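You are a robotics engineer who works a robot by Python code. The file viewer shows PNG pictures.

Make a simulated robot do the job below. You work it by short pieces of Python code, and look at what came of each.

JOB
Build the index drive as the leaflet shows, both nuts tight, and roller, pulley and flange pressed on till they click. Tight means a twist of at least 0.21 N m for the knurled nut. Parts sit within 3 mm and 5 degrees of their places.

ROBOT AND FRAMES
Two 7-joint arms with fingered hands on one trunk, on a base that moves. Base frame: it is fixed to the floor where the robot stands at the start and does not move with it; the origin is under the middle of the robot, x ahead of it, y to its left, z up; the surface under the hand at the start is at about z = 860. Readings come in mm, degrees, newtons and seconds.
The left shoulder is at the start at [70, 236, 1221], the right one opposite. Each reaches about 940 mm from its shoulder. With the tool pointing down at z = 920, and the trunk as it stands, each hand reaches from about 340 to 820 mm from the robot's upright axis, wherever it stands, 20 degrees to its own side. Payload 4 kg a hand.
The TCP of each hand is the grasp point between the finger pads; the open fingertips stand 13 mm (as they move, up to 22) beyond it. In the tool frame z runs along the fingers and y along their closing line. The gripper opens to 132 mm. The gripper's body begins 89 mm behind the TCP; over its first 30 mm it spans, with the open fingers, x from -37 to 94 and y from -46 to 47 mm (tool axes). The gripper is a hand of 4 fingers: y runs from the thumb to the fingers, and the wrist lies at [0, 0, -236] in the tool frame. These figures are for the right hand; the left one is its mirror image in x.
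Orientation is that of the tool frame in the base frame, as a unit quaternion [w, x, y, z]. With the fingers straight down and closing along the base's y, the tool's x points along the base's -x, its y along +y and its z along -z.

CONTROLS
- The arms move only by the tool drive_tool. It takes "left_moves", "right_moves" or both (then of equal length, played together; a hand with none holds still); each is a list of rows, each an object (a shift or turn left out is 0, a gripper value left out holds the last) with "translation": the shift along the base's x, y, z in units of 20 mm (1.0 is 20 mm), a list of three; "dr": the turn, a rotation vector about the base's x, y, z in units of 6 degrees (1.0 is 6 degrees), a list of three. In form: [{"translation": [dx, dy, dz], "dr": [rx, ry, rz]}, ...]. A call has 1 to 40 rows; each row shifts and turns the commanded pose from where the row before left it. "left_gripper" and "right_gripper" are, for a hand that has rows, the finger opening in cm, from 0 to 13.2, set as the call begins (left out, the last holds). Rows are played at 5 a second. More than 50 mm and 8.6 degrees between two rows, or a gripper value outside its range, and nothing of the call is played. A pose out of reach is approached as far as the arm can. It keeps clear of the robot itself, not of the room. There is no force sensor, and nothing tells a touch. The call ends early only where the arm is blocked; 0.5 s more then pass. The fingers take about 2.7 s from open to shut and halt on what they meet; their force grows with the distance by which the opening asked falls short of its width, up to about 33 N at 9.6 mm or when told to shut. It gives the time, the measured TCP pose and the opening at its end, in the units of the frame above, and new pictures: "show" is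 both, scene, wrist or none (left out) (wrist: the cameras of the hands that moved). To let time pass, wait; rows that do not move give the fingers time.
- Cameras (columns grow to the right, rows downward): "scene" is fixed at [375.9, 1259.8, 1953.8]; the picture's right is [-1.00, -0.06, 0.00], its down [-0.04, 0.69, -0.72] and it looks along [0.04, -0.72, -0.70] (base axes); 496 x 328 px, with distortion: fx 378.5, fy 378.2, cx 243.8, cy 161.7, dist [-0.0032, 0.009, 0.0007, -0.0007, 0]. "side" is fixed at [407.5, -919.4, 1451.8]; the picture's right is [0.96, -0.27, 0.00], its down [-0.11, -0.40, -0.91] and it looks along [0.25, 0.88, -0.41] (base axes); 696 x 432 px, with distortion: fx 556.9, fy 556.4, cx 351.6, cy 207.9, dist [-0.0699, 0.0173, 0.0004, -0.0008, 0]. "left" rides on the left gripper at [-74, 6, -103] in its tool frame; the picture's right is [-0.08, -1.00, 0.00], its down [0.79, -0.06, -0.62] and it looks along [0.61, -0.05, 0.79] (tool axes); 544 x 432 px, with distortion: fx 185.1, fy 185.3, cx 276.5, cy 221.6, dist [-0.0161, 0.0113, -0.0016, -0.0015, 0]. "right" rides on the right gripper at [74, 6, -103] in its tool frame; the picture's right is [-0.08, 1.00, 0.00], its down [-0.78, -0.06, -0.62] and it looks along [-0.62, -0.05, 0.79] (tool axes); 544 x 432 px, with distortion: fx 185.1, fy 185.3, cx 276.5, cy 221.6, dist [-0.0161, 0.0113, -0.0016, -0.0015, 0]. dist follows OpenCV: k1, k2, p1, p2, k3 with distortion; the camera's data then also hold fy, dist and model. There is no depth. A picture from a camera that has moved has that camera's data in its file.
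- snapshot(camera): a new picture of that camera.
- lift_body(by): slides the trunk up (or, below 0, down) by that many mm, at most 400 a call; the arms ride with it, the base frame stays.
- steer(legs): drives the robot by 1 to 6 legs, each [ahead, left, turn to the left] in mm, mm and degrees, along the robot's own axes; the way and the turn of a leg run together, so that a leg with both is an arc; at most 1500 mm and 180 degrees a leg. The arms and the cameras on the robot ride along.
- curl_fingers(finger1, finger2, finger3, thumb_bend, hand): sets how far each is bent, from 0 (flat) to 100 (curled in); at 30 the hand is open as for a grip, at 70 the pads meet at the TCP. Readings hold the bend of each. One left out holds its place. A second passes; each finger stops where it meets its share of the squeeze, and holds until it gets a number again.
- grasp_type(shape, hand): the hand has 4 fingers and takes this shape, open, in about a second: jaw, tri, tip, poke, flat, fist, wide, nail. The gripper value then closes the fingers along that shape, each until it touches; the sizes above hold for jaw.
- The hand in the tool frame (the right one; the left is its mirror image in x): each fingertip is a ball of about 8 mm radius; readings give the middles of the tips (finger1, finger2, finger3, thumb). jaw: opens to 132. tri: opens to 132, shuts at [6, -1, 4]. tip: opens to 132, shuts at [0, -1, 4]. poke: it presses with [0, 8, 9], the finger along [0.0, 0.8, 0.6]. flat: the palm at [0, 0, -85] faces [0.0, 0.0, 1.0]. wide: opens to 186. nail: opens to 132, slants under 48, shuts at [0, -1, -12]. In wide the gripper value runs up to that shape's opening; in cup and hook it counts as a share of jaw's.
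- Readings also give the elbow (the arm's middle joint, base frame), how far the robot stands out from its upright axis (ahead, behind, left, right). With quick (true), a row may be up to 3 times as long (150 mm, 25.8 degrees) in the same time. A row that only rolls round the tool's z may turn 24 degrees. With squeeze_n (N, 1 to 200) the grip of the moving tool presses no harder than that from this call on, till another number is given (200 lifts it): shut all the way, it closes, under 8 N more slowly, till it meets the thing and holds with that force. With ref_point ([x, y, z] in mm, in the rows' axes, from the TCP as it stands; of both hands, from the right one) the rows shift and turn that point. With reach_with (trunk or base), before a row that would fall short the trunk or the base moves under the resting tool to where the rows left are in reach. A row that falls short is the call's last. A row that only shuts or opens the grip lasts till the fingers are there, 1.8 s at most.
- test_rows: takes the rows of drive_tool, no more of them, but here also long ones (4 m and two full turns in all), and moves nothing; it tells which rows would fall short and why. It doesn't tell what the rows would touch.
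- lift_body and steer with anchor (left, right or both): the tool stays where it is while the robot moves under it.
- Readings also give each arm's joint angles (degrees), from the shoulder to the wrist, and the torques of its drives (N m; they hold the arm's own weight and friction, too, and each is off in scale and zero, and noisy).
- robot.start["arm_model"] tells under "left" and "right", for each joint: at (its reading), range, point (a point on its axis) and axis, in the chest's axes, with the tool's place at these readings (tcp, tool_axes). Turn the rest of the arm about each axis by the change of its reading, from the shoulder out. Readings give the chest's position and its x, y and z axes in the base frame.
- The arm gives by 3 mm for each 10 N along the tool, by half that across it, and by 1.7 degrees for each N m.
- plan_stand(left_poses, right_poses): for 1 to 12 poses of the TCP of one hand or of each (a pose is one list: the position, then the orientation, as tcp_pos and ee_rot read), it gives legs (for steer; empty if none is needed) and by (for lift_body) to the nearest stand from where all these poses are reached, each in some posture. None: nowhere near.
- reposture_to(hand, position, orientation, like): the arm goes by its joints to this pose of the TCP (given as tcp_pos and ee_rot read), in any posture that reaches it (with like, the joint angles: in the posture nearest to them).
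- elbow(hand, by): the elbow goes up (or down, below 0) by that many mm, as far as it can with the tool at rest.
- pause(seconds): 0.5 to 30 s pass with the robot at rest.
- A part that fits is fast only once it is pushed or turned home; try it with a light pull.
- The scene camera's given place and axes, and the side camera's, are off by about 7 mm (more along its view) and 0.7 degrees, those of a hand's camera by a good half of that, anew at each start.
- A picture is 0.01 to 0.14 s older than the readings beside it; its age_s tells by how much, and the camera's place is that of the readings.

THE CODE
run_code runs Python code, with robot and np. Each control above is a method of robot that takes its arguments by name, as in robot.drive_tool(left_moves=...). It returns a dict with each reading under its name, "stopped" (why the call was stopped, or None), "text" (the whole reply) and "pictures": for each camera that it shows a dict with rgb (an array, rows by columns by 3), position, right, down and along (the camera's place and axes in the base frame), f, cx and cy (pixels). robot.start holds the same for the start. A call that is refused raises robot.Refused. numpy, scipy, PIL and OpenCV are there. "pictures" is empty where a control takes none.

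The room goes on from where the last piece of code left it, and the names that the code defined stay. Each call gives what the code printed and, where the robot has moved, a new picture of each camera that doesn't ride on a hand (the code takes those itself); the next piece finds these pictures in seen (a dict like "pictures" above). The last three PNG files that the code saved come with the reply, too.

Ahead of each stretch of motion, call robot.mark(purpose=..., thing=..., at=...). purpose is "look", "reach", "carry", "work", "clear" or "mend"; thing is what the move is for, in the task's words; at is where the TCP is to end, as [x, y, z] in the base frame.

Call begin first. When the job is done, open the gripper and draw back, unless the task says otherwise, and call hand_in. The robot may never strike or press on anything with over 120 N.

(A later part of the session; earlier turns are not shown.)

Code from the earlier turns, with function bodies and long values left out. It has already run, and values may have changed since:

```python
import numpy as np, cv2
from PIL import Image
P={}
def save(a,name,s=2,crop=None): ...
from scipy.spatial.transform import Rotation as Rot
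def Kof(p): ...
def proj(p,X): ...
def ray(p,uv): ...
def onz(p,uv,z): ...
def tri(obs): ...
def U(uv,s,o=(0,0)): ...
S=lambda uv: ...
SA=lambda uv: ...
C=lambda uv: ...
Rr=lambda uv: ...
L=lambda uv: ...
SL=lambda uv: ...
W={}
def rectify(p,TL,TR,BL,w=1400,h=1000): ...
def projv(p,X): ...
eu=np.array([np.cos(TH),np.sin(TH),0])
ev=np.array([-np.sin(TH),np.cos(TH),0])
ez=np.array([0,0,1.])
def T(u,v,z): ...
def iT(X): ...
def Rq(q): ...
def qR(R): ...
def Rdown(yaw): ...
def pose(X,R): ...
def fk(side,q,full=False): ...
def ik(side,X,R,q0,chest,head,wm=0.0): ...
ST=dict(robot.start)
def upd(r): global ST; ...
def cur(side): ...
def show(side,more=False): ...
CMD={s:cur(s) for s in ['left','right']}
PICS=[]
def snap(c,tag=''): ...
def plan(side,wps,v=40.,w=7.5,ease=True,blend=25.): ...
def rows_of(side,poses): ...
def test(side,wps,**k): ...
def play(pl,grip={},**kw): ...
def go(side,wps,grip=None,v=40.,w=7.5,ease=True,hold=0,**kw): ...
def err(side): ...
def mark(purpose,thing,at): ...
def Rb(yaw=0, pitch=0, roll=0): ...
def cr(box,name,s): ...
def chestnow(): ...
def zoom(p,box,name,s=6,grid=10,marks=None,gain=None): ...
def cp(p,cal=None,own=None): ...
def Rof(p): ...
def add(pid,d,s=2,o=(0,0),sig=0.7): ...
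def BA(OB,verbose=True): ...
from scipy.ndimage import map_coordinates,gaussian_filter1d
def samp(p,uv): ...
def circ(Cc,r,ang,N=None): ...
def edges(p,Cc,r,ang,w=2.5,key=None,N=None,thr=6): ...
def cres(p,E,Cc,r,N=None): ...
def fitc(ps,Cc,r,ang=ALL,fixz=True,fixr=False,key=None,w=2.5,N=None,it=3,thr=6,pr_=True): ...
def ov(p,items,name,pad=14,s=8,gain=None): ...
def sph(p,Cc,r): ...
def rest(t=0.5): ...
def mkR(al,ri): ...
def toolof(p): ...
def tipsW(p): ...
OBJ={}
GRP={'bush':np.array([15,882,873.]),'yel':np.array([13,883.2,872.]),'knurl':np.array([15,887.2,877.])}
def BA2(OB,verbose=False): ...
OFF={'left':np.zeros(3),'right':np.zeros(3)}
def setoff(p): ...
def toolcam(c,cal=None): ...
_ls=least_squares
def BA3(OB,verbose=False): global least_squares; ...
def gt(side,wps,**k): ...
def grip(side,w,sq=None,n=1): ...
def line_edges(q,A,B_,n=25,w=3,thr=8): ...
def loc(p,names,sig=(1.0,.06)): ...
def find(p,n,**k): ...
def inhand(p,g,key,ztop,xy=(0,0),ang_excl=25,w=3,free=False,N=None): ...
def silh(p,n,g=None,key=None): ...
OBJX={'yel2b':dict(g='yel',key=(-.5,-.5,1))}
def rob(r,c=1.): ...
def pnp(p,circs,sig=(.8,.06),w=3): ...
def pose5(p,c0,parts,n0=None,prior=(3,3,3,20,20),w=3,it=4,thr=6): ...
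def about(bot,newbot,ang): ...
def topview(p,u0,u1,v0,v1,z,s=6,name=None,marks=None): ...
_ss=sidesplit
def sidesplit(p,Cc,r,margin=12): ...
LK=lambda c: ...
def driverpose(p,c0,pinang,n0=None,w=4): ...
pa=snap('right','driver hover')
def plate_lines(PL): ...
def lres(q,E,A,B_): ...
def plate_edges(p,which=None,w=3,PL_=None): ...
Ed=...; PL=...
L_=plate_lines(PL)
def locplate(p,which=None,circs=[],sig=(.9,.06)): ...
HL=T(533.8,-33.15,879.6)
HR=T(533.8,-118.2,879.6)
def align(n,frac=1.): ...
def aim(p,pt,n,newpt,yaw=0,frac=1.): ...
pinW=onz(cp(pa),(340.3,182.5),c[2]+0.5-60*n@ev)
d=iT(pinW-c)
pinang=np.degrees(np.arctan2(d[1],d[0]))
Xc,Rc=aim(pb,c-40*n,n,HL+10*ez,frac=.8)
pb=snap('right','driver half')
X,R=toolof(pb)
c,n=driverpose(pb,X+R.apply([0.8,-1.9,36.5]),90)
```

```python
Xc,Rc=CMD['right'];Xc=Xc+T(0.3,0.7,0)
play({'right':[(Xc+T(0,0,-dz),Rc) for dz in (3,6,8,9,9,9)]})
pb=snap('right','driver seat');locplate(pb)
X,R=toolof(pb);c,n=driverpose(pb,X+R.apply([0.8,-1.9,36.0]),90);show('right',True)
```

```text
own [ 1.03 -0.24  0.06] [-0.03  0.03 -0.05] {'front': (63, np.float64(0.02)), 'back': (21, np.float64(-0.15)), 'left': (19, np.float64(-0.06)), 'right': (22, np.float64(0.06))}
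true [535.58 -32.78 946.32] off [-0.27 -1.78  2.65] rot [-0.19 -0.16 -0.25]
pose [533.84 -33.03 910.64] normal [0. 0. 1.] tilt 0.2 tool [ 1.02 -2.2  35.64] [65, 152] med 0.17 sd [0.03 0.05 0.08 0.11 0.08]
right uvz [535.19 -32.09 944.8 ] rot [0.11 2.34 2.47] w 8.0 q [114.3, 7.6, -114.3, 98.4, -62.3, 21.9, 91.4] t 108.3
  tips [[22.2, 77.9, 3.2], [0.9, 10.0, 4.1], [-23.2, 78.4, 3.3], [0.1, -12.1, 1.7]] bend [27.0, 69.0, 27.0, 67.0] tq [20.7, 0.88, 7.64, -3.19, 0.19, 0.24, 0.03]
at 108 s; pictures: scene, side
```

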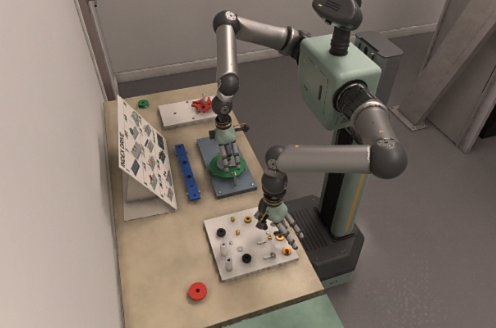

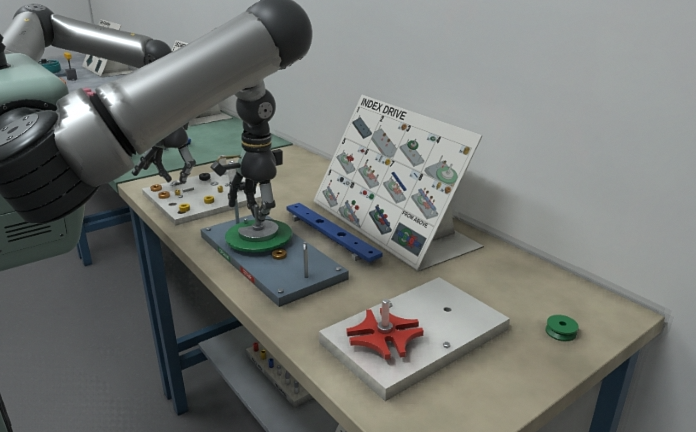

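```python
mark('clear','driver wheel',T(534,-33,1000))
grip('right',28)
go('right',[(T(534.5,-31.5,1000),Rb(0))],v=20,hold=1)
pD=snap('right','driver placed');locplate(pD)
cD,nD=driverpose(pD,HL+31*ez,90)
ov(pD,[(cD,43.1,nD),(cD+55.5*nD,5,nD),(cD+60*ev,4)],'a.png',pad=35,s=7)
mark('reach','star wheel',T(523,-465,942))
S0=T(523.2,-464.8,0);OFF['right']=T(-1,-2.5,0.5)
gt('right',[(T(530,-120,1010),None),(T(524,-430,1010),Rb(20)),(S0+992*ez,Rb(20.3))],hold=2)
pS=snap('right','over star');setoff(pS)
topview(pS,440,610,-550,-380,903,6,'b.png')
```

```text
own [-0.18 -0.27  0.01] [-0.01  0.01 -0.04] {'front': (70, np.float64(-0.0)), 'back': (30, np.float64(-0.09)), 'left': (31, np.float64(0.0)), 'right': (30, np.float64(0.02))}
true [ 534.14  -33.53 1001.81] off [-0.36 -2.03  1.81] rot [-0.17  0.02  0.07]
pose [533.8  -33.11 911.22] normal [0.01 0.01 1.  ] tilt 0.8 tool [ 0.32  0.69 90.58] [84, 139] med 0.10 sd [0.05 0.07 0.12 0.16 0.12]
true [ 523.53 -462.76  992.15] off [-0.67 -0.46  0.65] rot [-0.02 -0.13 -0.24]
at 116 s; pictures: scene, side, a.png, b.png
```

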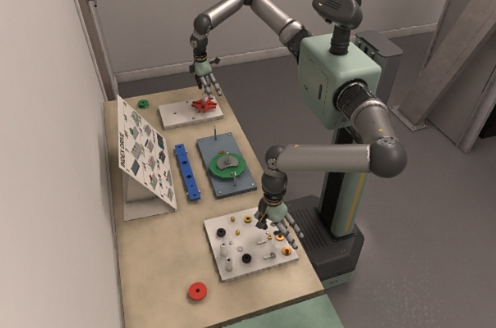

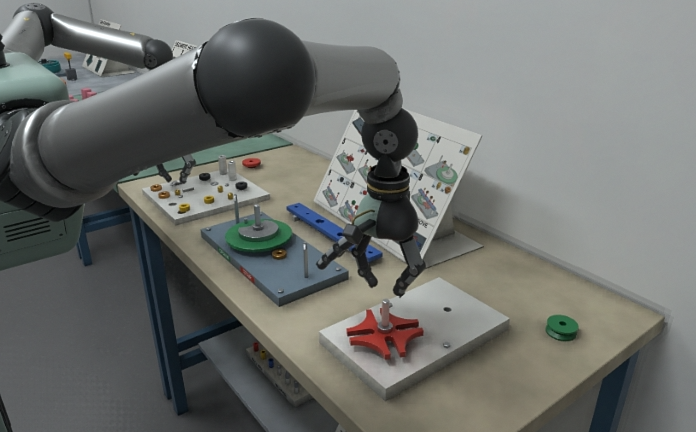

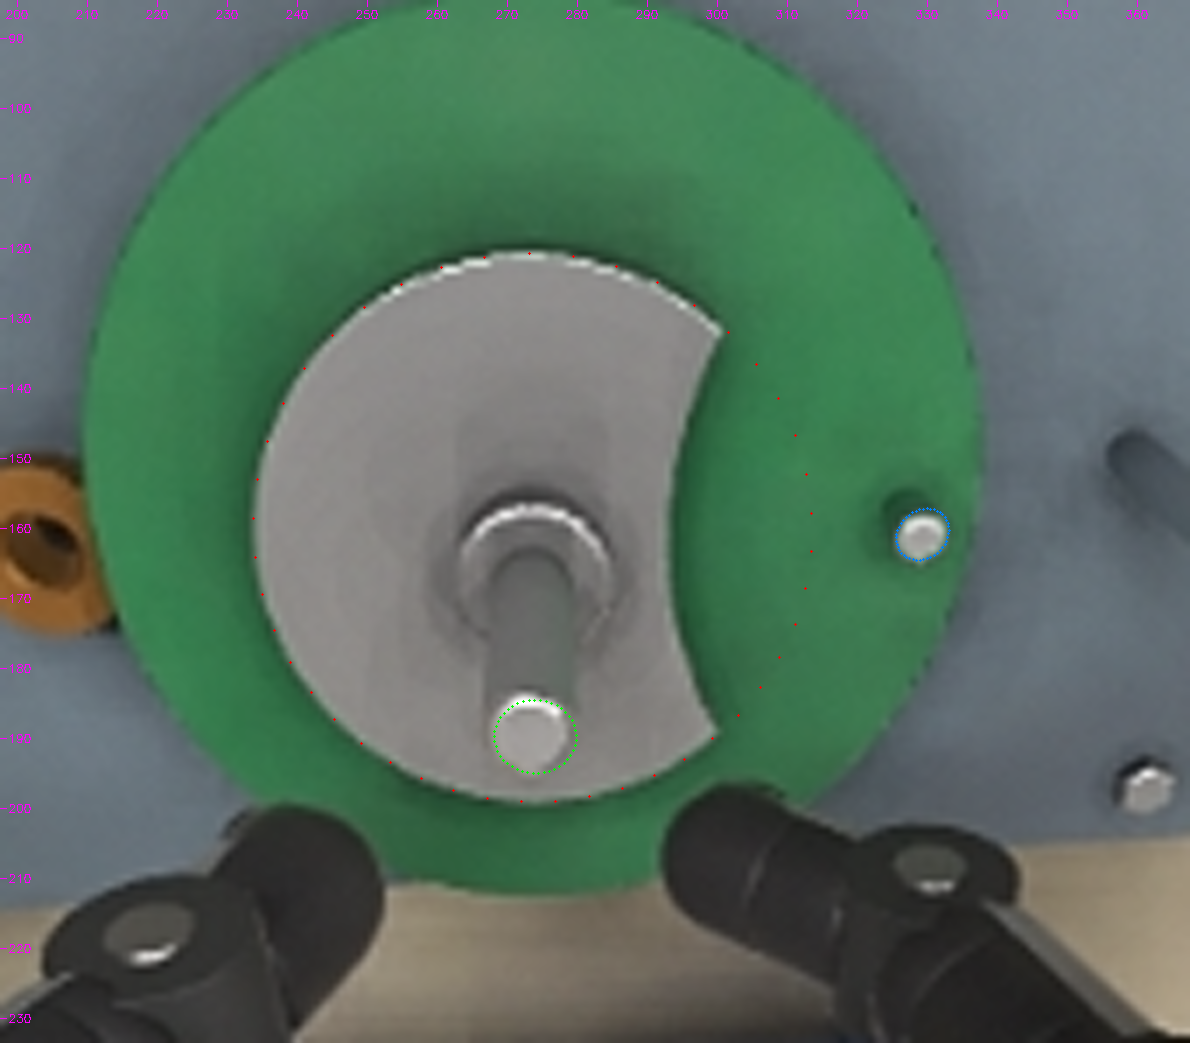

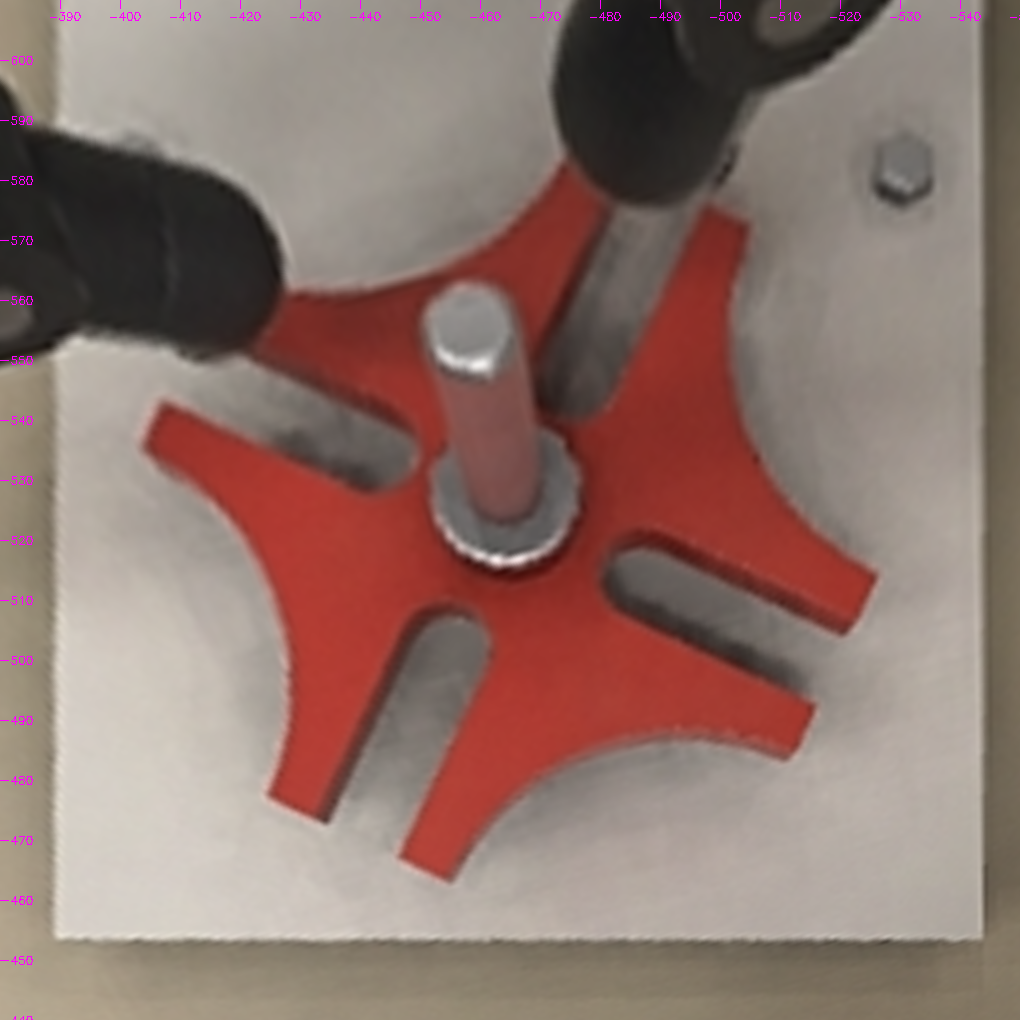

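```python
PIN=onz(cp(pD),(329.3,161.2),911.2);print('pin',iT(PIN))
rest();pL=snap('left','over roller2');loc(pL,['bush4','yel1'])
GRP['roller']=np.array([7.,887.5,875.9]);OBJX['roller']=dict(g='roller',key=(-.5,-.5,1))
def fitcyl(ps,n,key=None,fix=()):
    o=OBJX.get(n) or OBJ[n];g=GRP[o['g']].copy();key=key or o['key'];c=W[n].copy()
    for it in range(3):
        D=[]
        for p in ps:
            q=cp(p);fa,na=_ss(p,np.r_[c[:2],g[1]],g[0])
            for k,a in((1,fa),(2,na)):
                if len(a)>2: D.append((q,k,edges(q,np.r_[c[:2],g[k]],g[0],a,3 if it==0 else 1.6,key)))
        g0=g.copy()
        s=_ls(lambda x:np.concatenate([cres(q,E,np.r_[x[:2],x[2+k]],x[2]) for q,k,E in D if len(E)>1]+[(x[2:]-g0)*[100 if i in fix else .01 for i in range(3)]]),np.r_[c[:2],g],loss='cauchy',f_scale=.3)
        c=np.r_[s.x[:2],s.x[3]];g=s.x[2:]
    print(n,iT(c),'r,top,bot',g,'med',np.median(np.abs(s.fun)).round(2));return c,g
cr_,gr=fitcyl([pL,PICS[8],PICS[18],PICS[10]],'roller')
ov(pL,[(cr_,gr[0]),(np.r_[cr_[:2],gr[2]],gr[0])],'a.png',pad=38,s=12)
```

```text
pin [534.11  26.9  911.2 ]
pnp own [ 0.82  0.28 -0.72  0.    0.    0.05] med 0.07
true [491.41 335.78 924.73] off [-0.59 -0.22 -0.27] rot [-0.01  0.05  0.07]
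roller [492.24 336.29 887.2 ] r,top,bot [  6.41 887.2  876.36] med 0.11
at 116 s; pictures: scene, side, a.png
```

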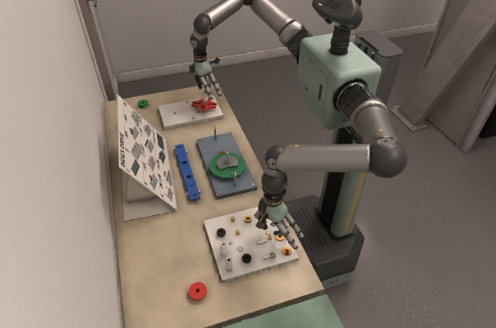

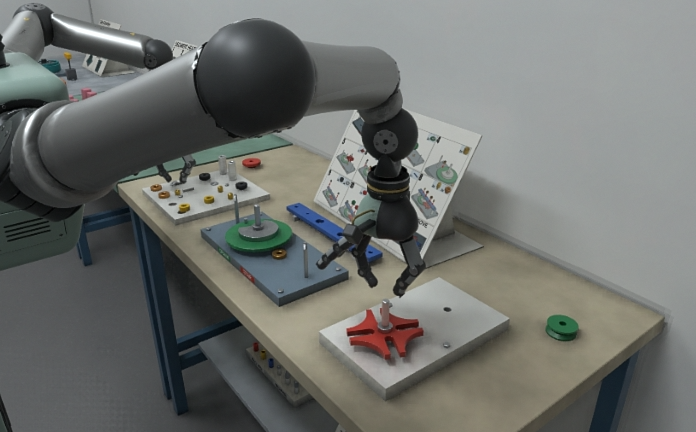

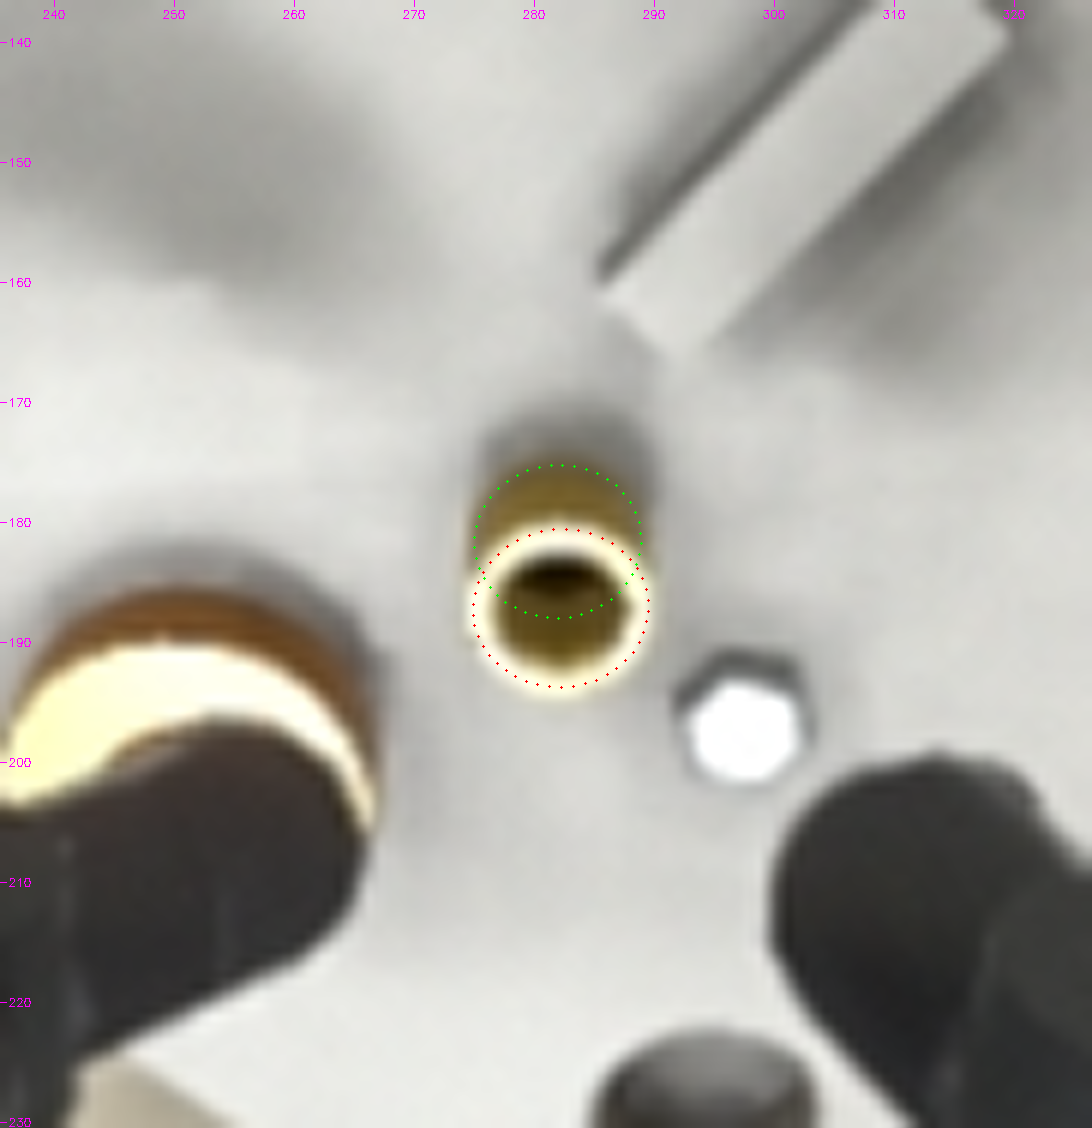

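```python
GRP['roller']=np.array([6.75,887.6,876.0]);W['roller']=np.r_[cr_[:2],887.6]
mark('reach','roller',W['roller'])
R38=Rb(38);tg=W['roller']-R38.apply([-0.2,-0.4,0]);tg[2]=889.0
gt('left',[(tg+14*ez,None),(tg,None)],grip=21,v=9,hold=2,squeeze_n=10)
pa=snap('left','roller pre');off0=OFF['left'].copy();loc(pa,['bush4','yel1']);show('left',True)
X,R=toolof(pa);print('roller in tool',R.inv().apply(W['roller']-X))
ov(pa,[(W['roller'],6.75)],'a.png',pad=42,s=12)
```

```text
pnp own [-0.83  0.38 -0.97 -0.   -0.02  0.09] med 0.14
true [492.77 336.41 890.2 ] off [ 0.35 -0.29  0.93] rot [ 0.   -0.13  0.15]
left uvz [492.79 337.14 890.4 ] rot [38.03 -0.1   0.06] w 22.5 q [121.9, 65.9, -133.2, 113.9, -72.5, 5.8, -98.0] t 118.3
  tips [[-21.8, 102.5, -12.7], [0.0, 17.6, 5.0], [22.9, 101.8, -11.6], [0.2, -20.7, 2.5]] bend [2.0, 64.0, 2.0, 63.0] tq [12.42, -6.79, 7.82, -0.81, 0.12, 0.02, 0.14]
roller in tool [0.5  0.23 2.6 ]
at 118 s; pictures: scene, side, a.png
```

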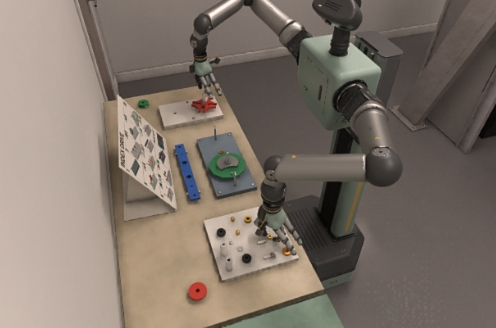

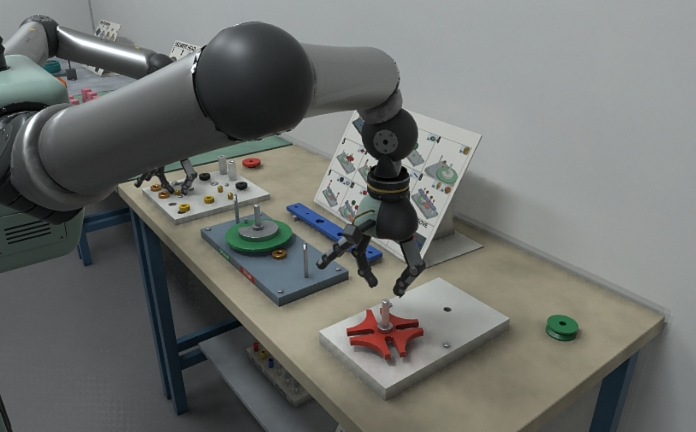

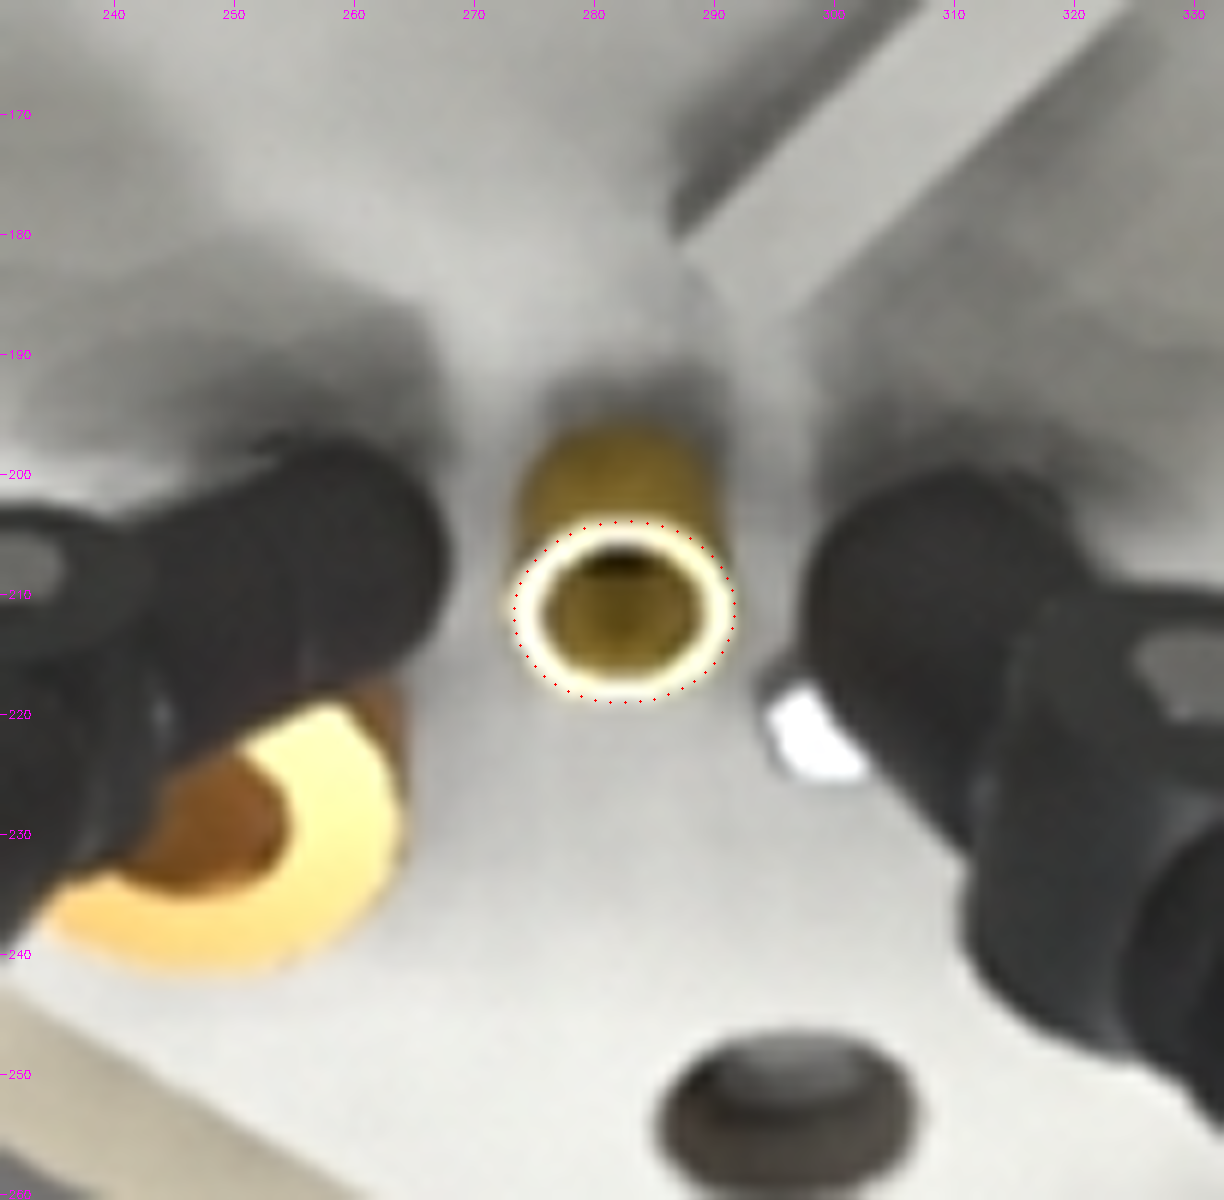

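```python
upd(robot.curl_fingers(finger1=0,finger2=76,finger3=0,thumb_bend=76,hand='left'));show('left',True)
pg=snap('left','roller grip')
print(ST['text'][:300])
zoom(pg,(235,170,335,250),'a.png',10)
```

```text
left uvz [492.74 336.73 890.1 ] rot [38.03 -0.16 -0.04] w 104.6 q [121.9, 66.0, -133.2, 114.0, -72.4, 5.7, -98.0] t 119.2
  tips [[-21.8, 102.5, -12.7], [-0.1, 12.3, 3.2], [23.6, 103.7, -13.8], [0.7, -14.3, 2.7]] bend [2.0, 68.0, 0.0, 66.0] tq [11.72, -6.17, 7.2, -1.19, -0.32, -0.04, 0.08]
time: 119.2
left_tcp_pos: [335.9, 493.3, 890.1]
left_ee_rot: [0.001, -0.496, 0.869, -0.001]
left_grip_width: 104.6
left_shape: fingers
left_bend: [2.0, 68.0, 0.0, 66.0]
left_fingertips: [[-21.8, 102.5, -12.7], [-0.1, 12.3, 3.2], [23.6, 103.7, -13.8], [0.7, -14.3, 2.7]]
left_joint angles: [121.9, 66.
at 119 s; pictures: scene, side, a.png
```

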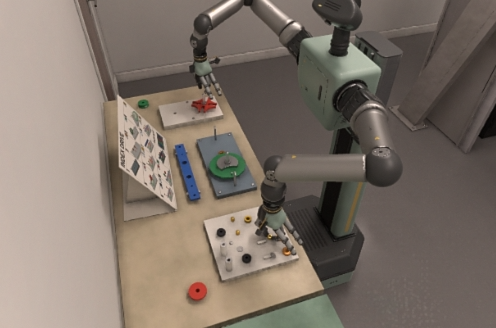

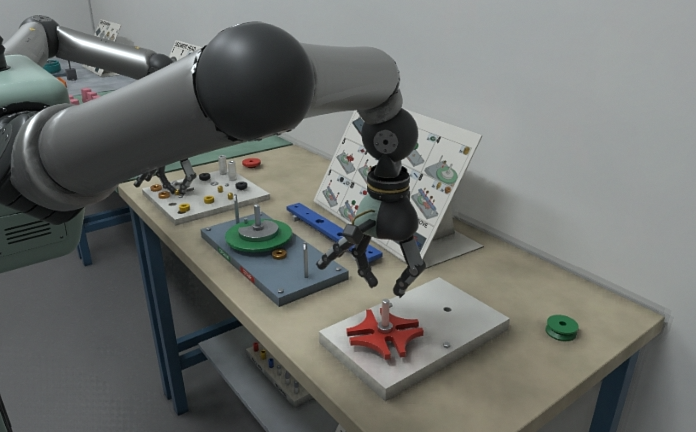

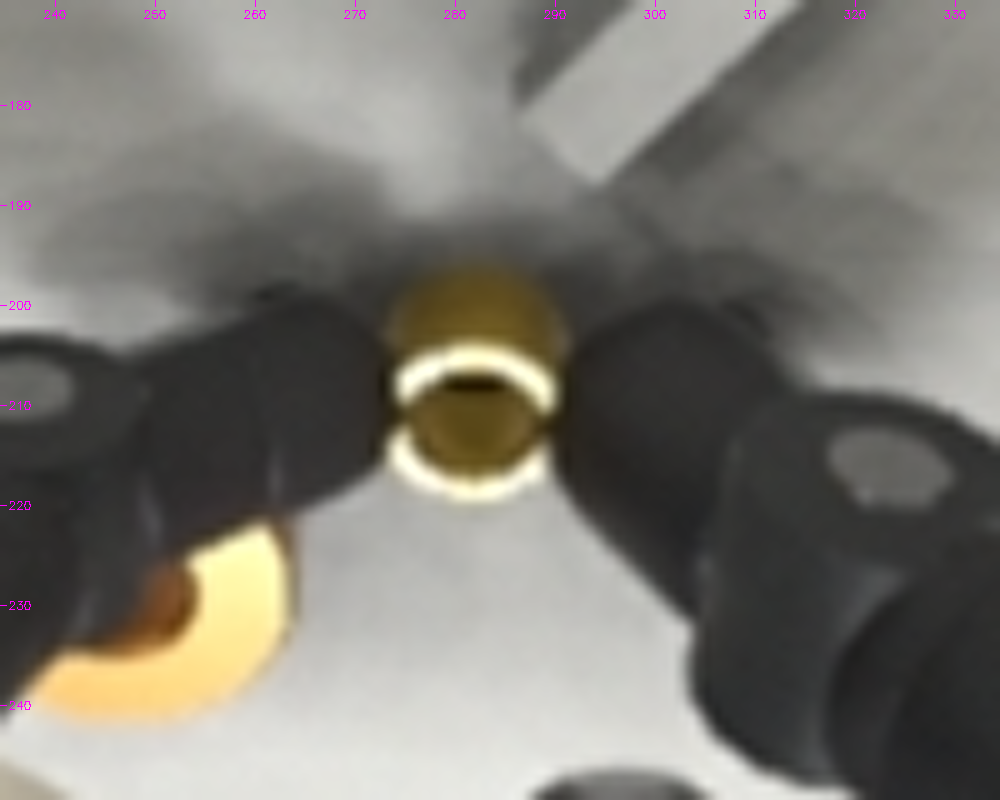

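```python
mark('carry','roller',PIN+14*ez)
X=CMD['left'][0]
play({'left':[(X+T(0,0,z),CMD['left'][1]) for z in (1.5,4,9,16,25,25)]});show('left',True)
pb=snap('left','roller lift')
Image.fromarray(np.hstack([zoom(q,(250,180,315,240),None,12) for q in (pg,pb)])).save('a.png')
```

```text
left uvz [491.93 337.15 914.9 ] rot [38.03 -0.06 -0.1 ] w 104.6 q [124.7, 66.6, -131.6, 114.8, -76.1, 7.9, -97.8] t 120.8
  tips [[-21.8, 102.5, -12.7], [-0.1, 12.3, 3.2], [23.6, 103.7, -13.8], [0.7, -14.3, 2.7]] bend [2.0, 68.0, 0.0, 66.0] tq [13.03, -6.3, 7.9, -1.56, -0.13, -0.01, 0.07]
at 121 s; pictures: scene, side, a.png
```

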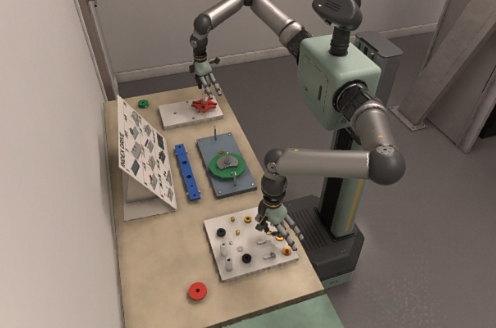

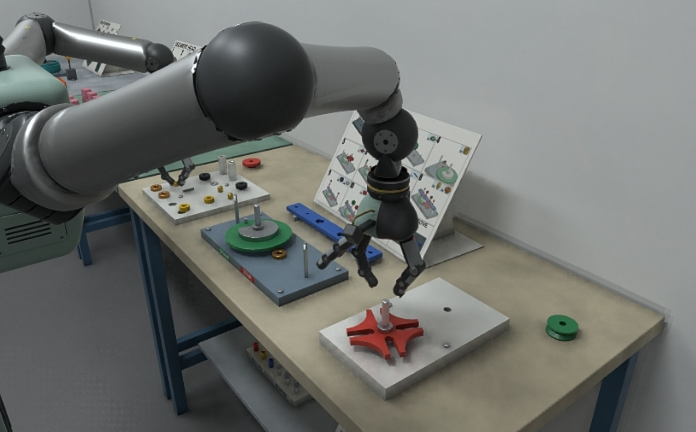

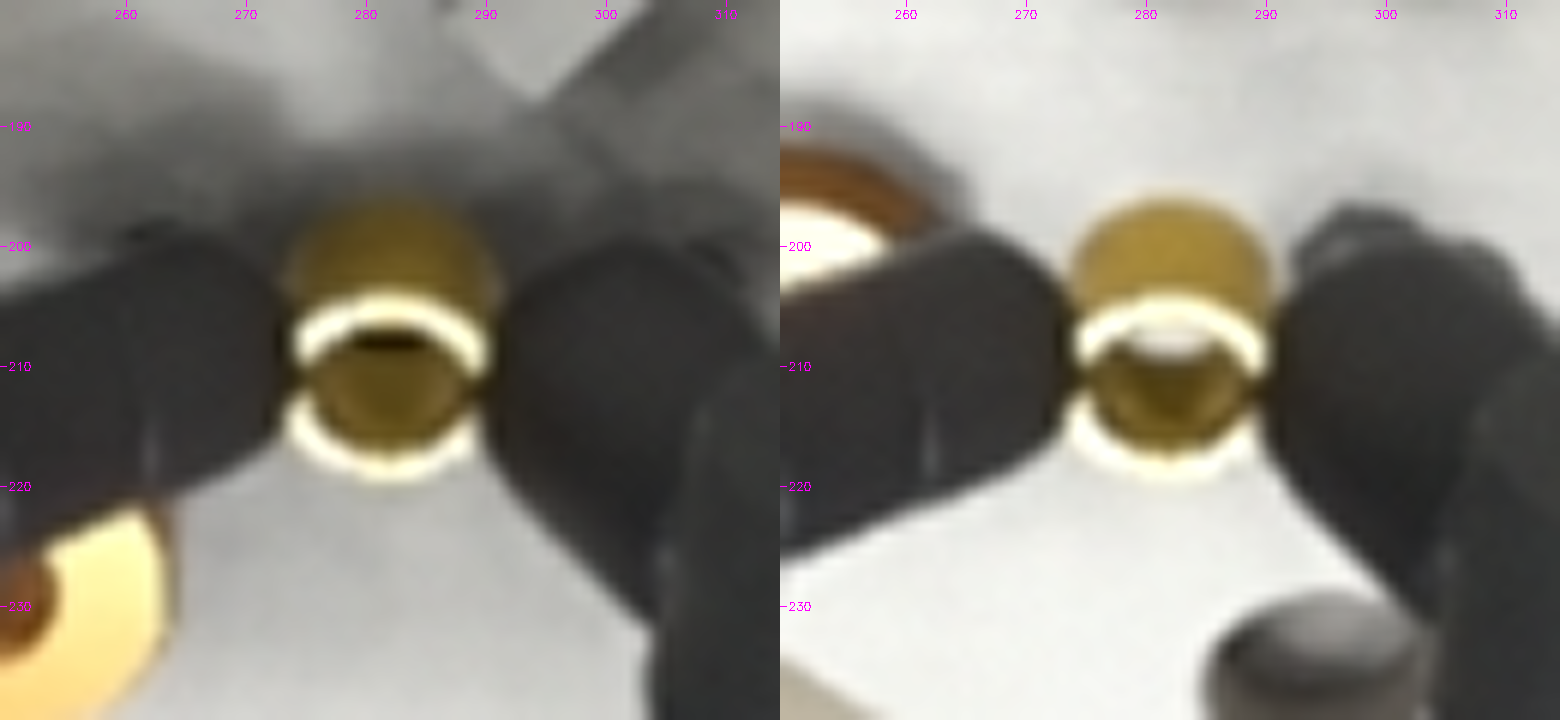

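```python
OFF['left']=T(0.8,-0.6,0)
ihr=np.array([0.4,0.4,2.6]);tg=PIN-Rb(90).apply(ihr)*[1,1,0];tg[2]=939
gt('left',[(T(500,290,975),Rb(45)),(T(528,90,992),Rb(85)),(tg+42*ez,Rb(90)),(tg,Rb(90))],v=30,hold=2)
pa=snap('left','roller hover');locplate(pa,['front','back','right']);X,R=toolof(pa)
ov(pa,[(PIN,3.9),(X+R.apply(ihr),6.75),(X+R.apply(ihr+[0,0,11.6]),6.75)],'a.png',pad=25,s=14)
zoom(pa,(0,0,544,340),'l.png',2,grid=20)
```

```text
own [-0.47  0.61 -0.24] [ 0.03 -0.01  0.  ] {'front': (38, np.float64(0.11)), 'back': (56, np.float64(0.0)), 'right': (29, np.float64(0.07))}
true [534.12  28.32 938.86] off [ 0.41  0.42 -0.14] rot [ 0.09 -0.06 -0.03]
at 125 s; pictures: scene, side, a.png, l.png
```

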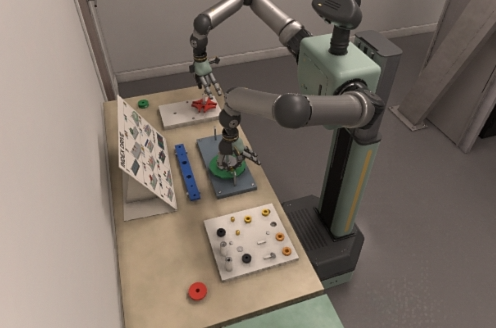

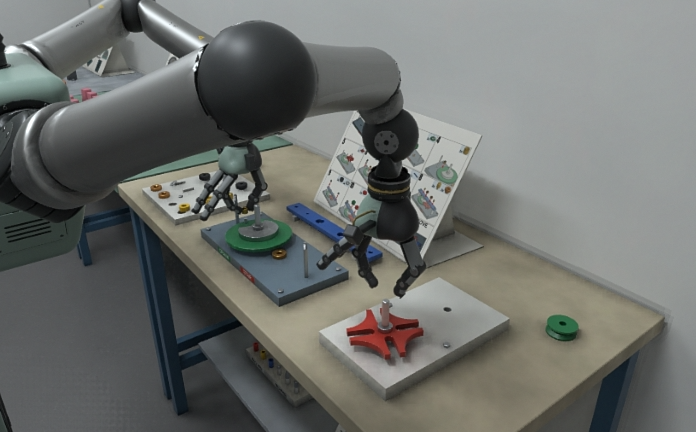

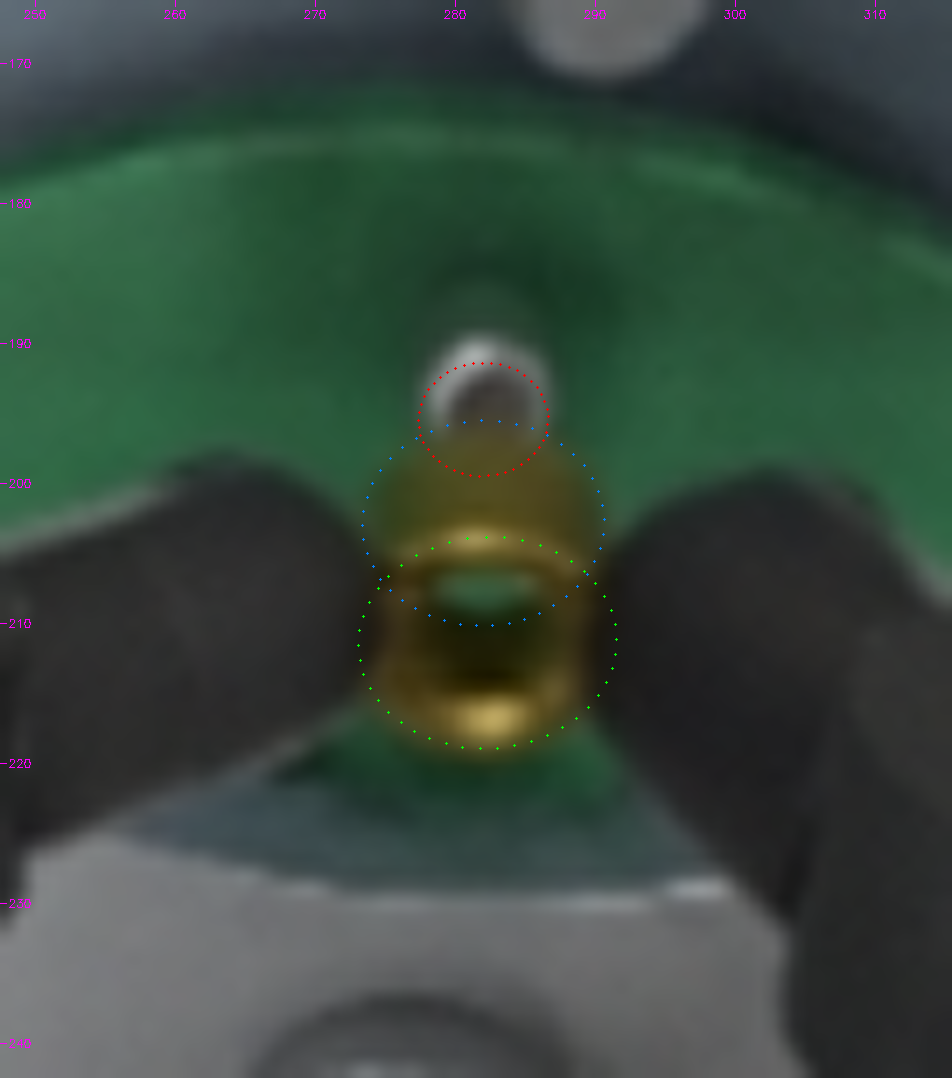

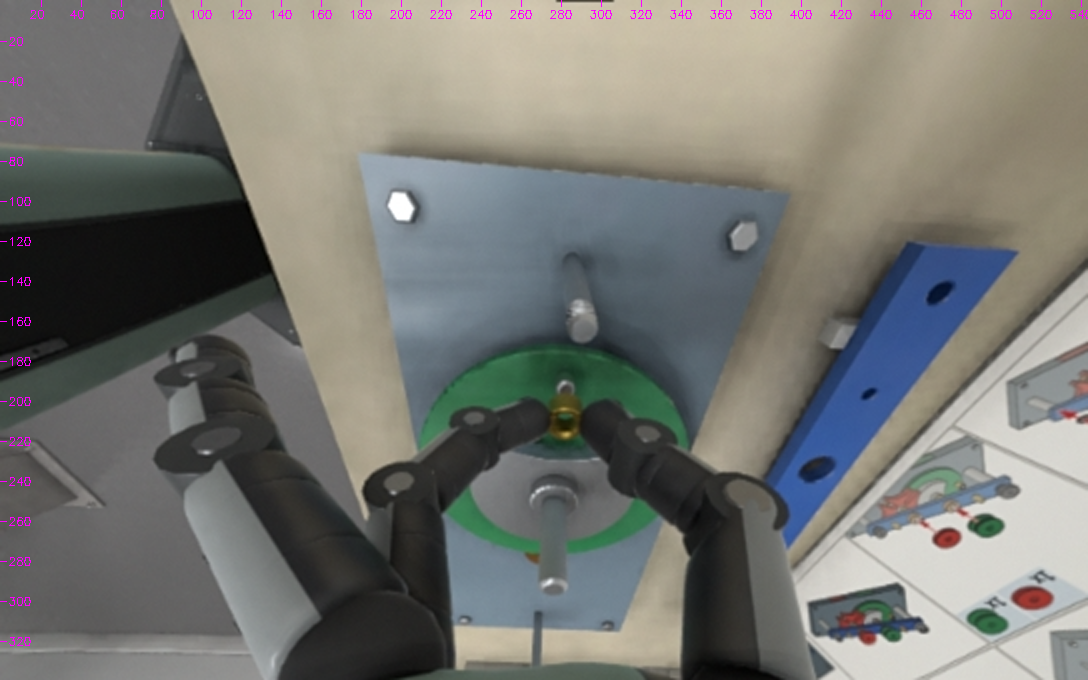

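```python
locplate(pa);X,R=toolof(pa)
cD2,nD2=driverpose(pa,cD,90)
Xp,e=tri([(cp(pa),(282.5,194.5)),(cp(pD),(329.3,161.5))]);print(iT(Xp),e)
Xs_,e=tri([(cp(pa),U((553,586),2)),(cp(pD),(273.5,189.7))]);print('shaft top',iT(Xs_),e)
print('stud top',iT(onz(cp(pa),U((583,327),2),954.5)))
print('roller bottom',iT(X+R.apply(ihr+[0,0,11.6])))
```

```text
own [-0.49 -0.32 -0.38] [ 0.04 -0.   -0.  ] {'front': (37, np.float64(0.15)), 'back': (56, np.float64(-0.1)), 'left': (32, np.float64(-0.01)), 'right': (29, np.float64(0.16))}
true [534.11  27.41 938.7 ] off [ 0.39 -0.49 -0.3 ] rot [ 0.1  -0.06 -0.03]
pose [533.77 -32.61 911.07] normal [0. 0. 1.] tilt 0.2 tool [60.07  0.34 27.53] [66, 81] med 0.10 sd [0.1  0.26 0.17 0.15 0.12]
[534.46  26.99 911.03] [0.1, 0.1]
shaft top [534.19 -32.92 965.57] [0.6, 0.5]
stud top [533.82  70.29 954.5 ]
roller bottom [533.72  27.04 924.5 ]
at 125 s; pictures: none, as the robot has not moved
```

```python
PIN=T(534.4,27.0,911.0)
Xc=CMD['left'][0]+T(0.6,0,0);z0=924.5
play({'left':[(Xc+T(0,0,z-z0),Rb(90)) for z in (920,915,912,910,908,906,906,906)]});show('left',True)
pb=snap('left','roller half');locplate(pb);X,R=toolof(pb)
ov(pb,[(PIN,3.9),(X+R.apply(ihr),6.75),(X+R.apply(ihr+[0,0,11.6]),6.75)],'a.png',pad=25,s=14,gain=(0,180))
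```

```text
left uvz [533.77  27.32 921.1 ] rot [89.95  0.09  0.06] w 104.6 q [113.3, 20.3, -117.9, 108.0, -65.1, 14.7, -4.8] t 126.7
  tips [[-21.8, 102.5, -12.7], [-0.1, 12.3, 3.2], [23.6, 103.7, -13.8], [0.7, -14.3, 2.7]] bend [2.0, 68.0, 0.0, 66.0] tq [18.67, 0.45, 8.0, -2.35, 0.13, 0.05, 0.1]
own [-0.29 -0.66  0.1 ] [ 0.06  0.   -0.  ] {'front': (25, np.float64(0.09)), 'back': (55, np.float64(-0.08)), 'left': (32, np.float64(-0.06)), 'right': (27, np.float64(0.3))}
true [534.37  26.58 920.09] off [ 0.05 -1.32 -0.41] rot [ 0.09 -0.01 -0.02]
at 127 s; pictures: scene, side, a.png
```

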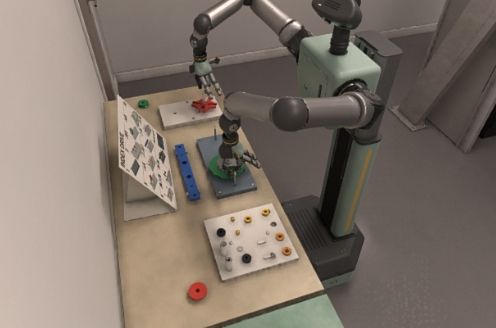

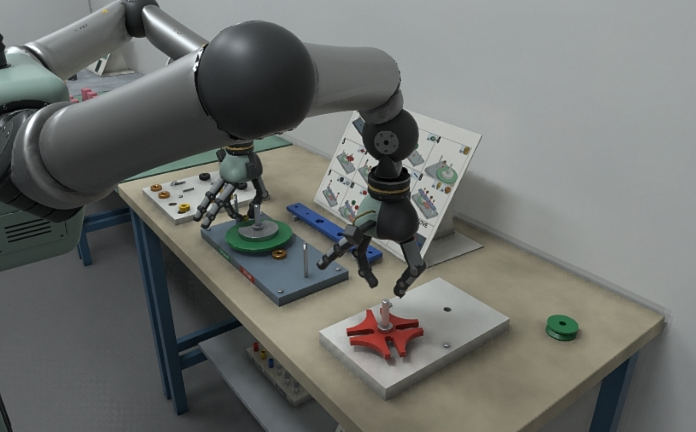

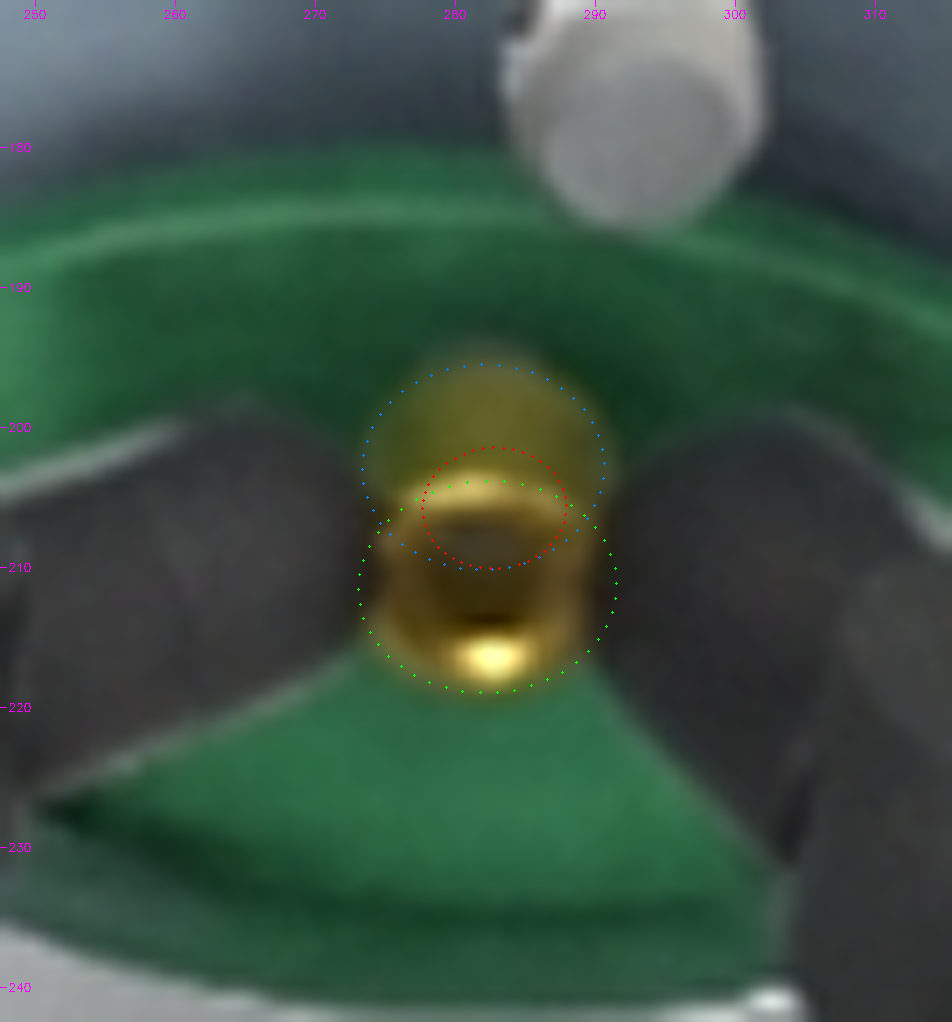

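```python
mark('work','press the roller on its pin',PIN+2*ez)
ims=[];Xc=CMD['left'][0]+T(0.1,0.4,0);z0=920.1
def tq(side): return np.array(ST[side+'_joint torques'])
for z in (916.5,914,911.5):
    play({'left':[(Xc+T(0,0,z-z0),Rb(90))]*3})
    pb=snap('left','roller z%g'%z);print('cmd',z,tq('left'),ST['left_fingertips'][1],ST['left_fingertips'][3]);locplate(pb);X,R=toolof(pb)
    ims.append(zoom(pb,(255,180,310,240),None,10,gain=(0,180)))
Image.fromarray(np.hstack(ims)).save('a.png')
```

```text
cmd 916.5 [18.52  1.35  8.01 -2.39  0.03  0.1   0.13] [-0.1, 12.3, 3.2] [0.7, -14.3, 2.7]
own [-0.2  -0.3   0.34] [ 0.04  0.   -0.01] {'front': (25, np.float64(0.08)), 'back': (53, np.float64(-0.09)), 'left': (32, np.float64(-0.03)), 'right': (25, np.float64(0.14))}
true [534.09  27.31 916.46] off [-0.33 -0.99 -0.44] rot [ 0.14 -0.06 -0.03]
cmd 914 [18.6  -0.08  7.89 -2.04 -0.04  0.03  0.12] [-0.1, 12.3, 3.2] [0.7, -14.3, 2.7]
own [-0.91 -1.67 -0.23] [ 0.05 -0.03  0.02] {'front': (25, np.float64(0.11)), 'back': (53, np.float64(-0.01)), 'left': (32, np.float64(-0.05)), 'right': (24, np.float64(0.17))}
true [534.45  27.73 914.66] off [ 0.03 -0.57  0.26] rot [ 0.09 -0.06  0.04]
cmd 911.5 [17.26  0.2   7.57 -2.23  0.14 -0.05  0.09] [-0.1, 12.3, 3.2] [0.7, -14.3, 2.7]
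own [-0.4  -0.22 -0.58] [ 0.04  0.01 -0.01] {'front': (25, np.float64(0.0)), 'back': (53, np.float64(-0.01)), 'left': (32, np.float64(-0.02)), 'right': (23, np.float64(0.21))}
true [534.84  27.23 912.99] off [ 0.43 -1.07  1.09] rot [ 0.1  -0.03 -0.07]
at 129 s; pictures: scene, side, a.png
```

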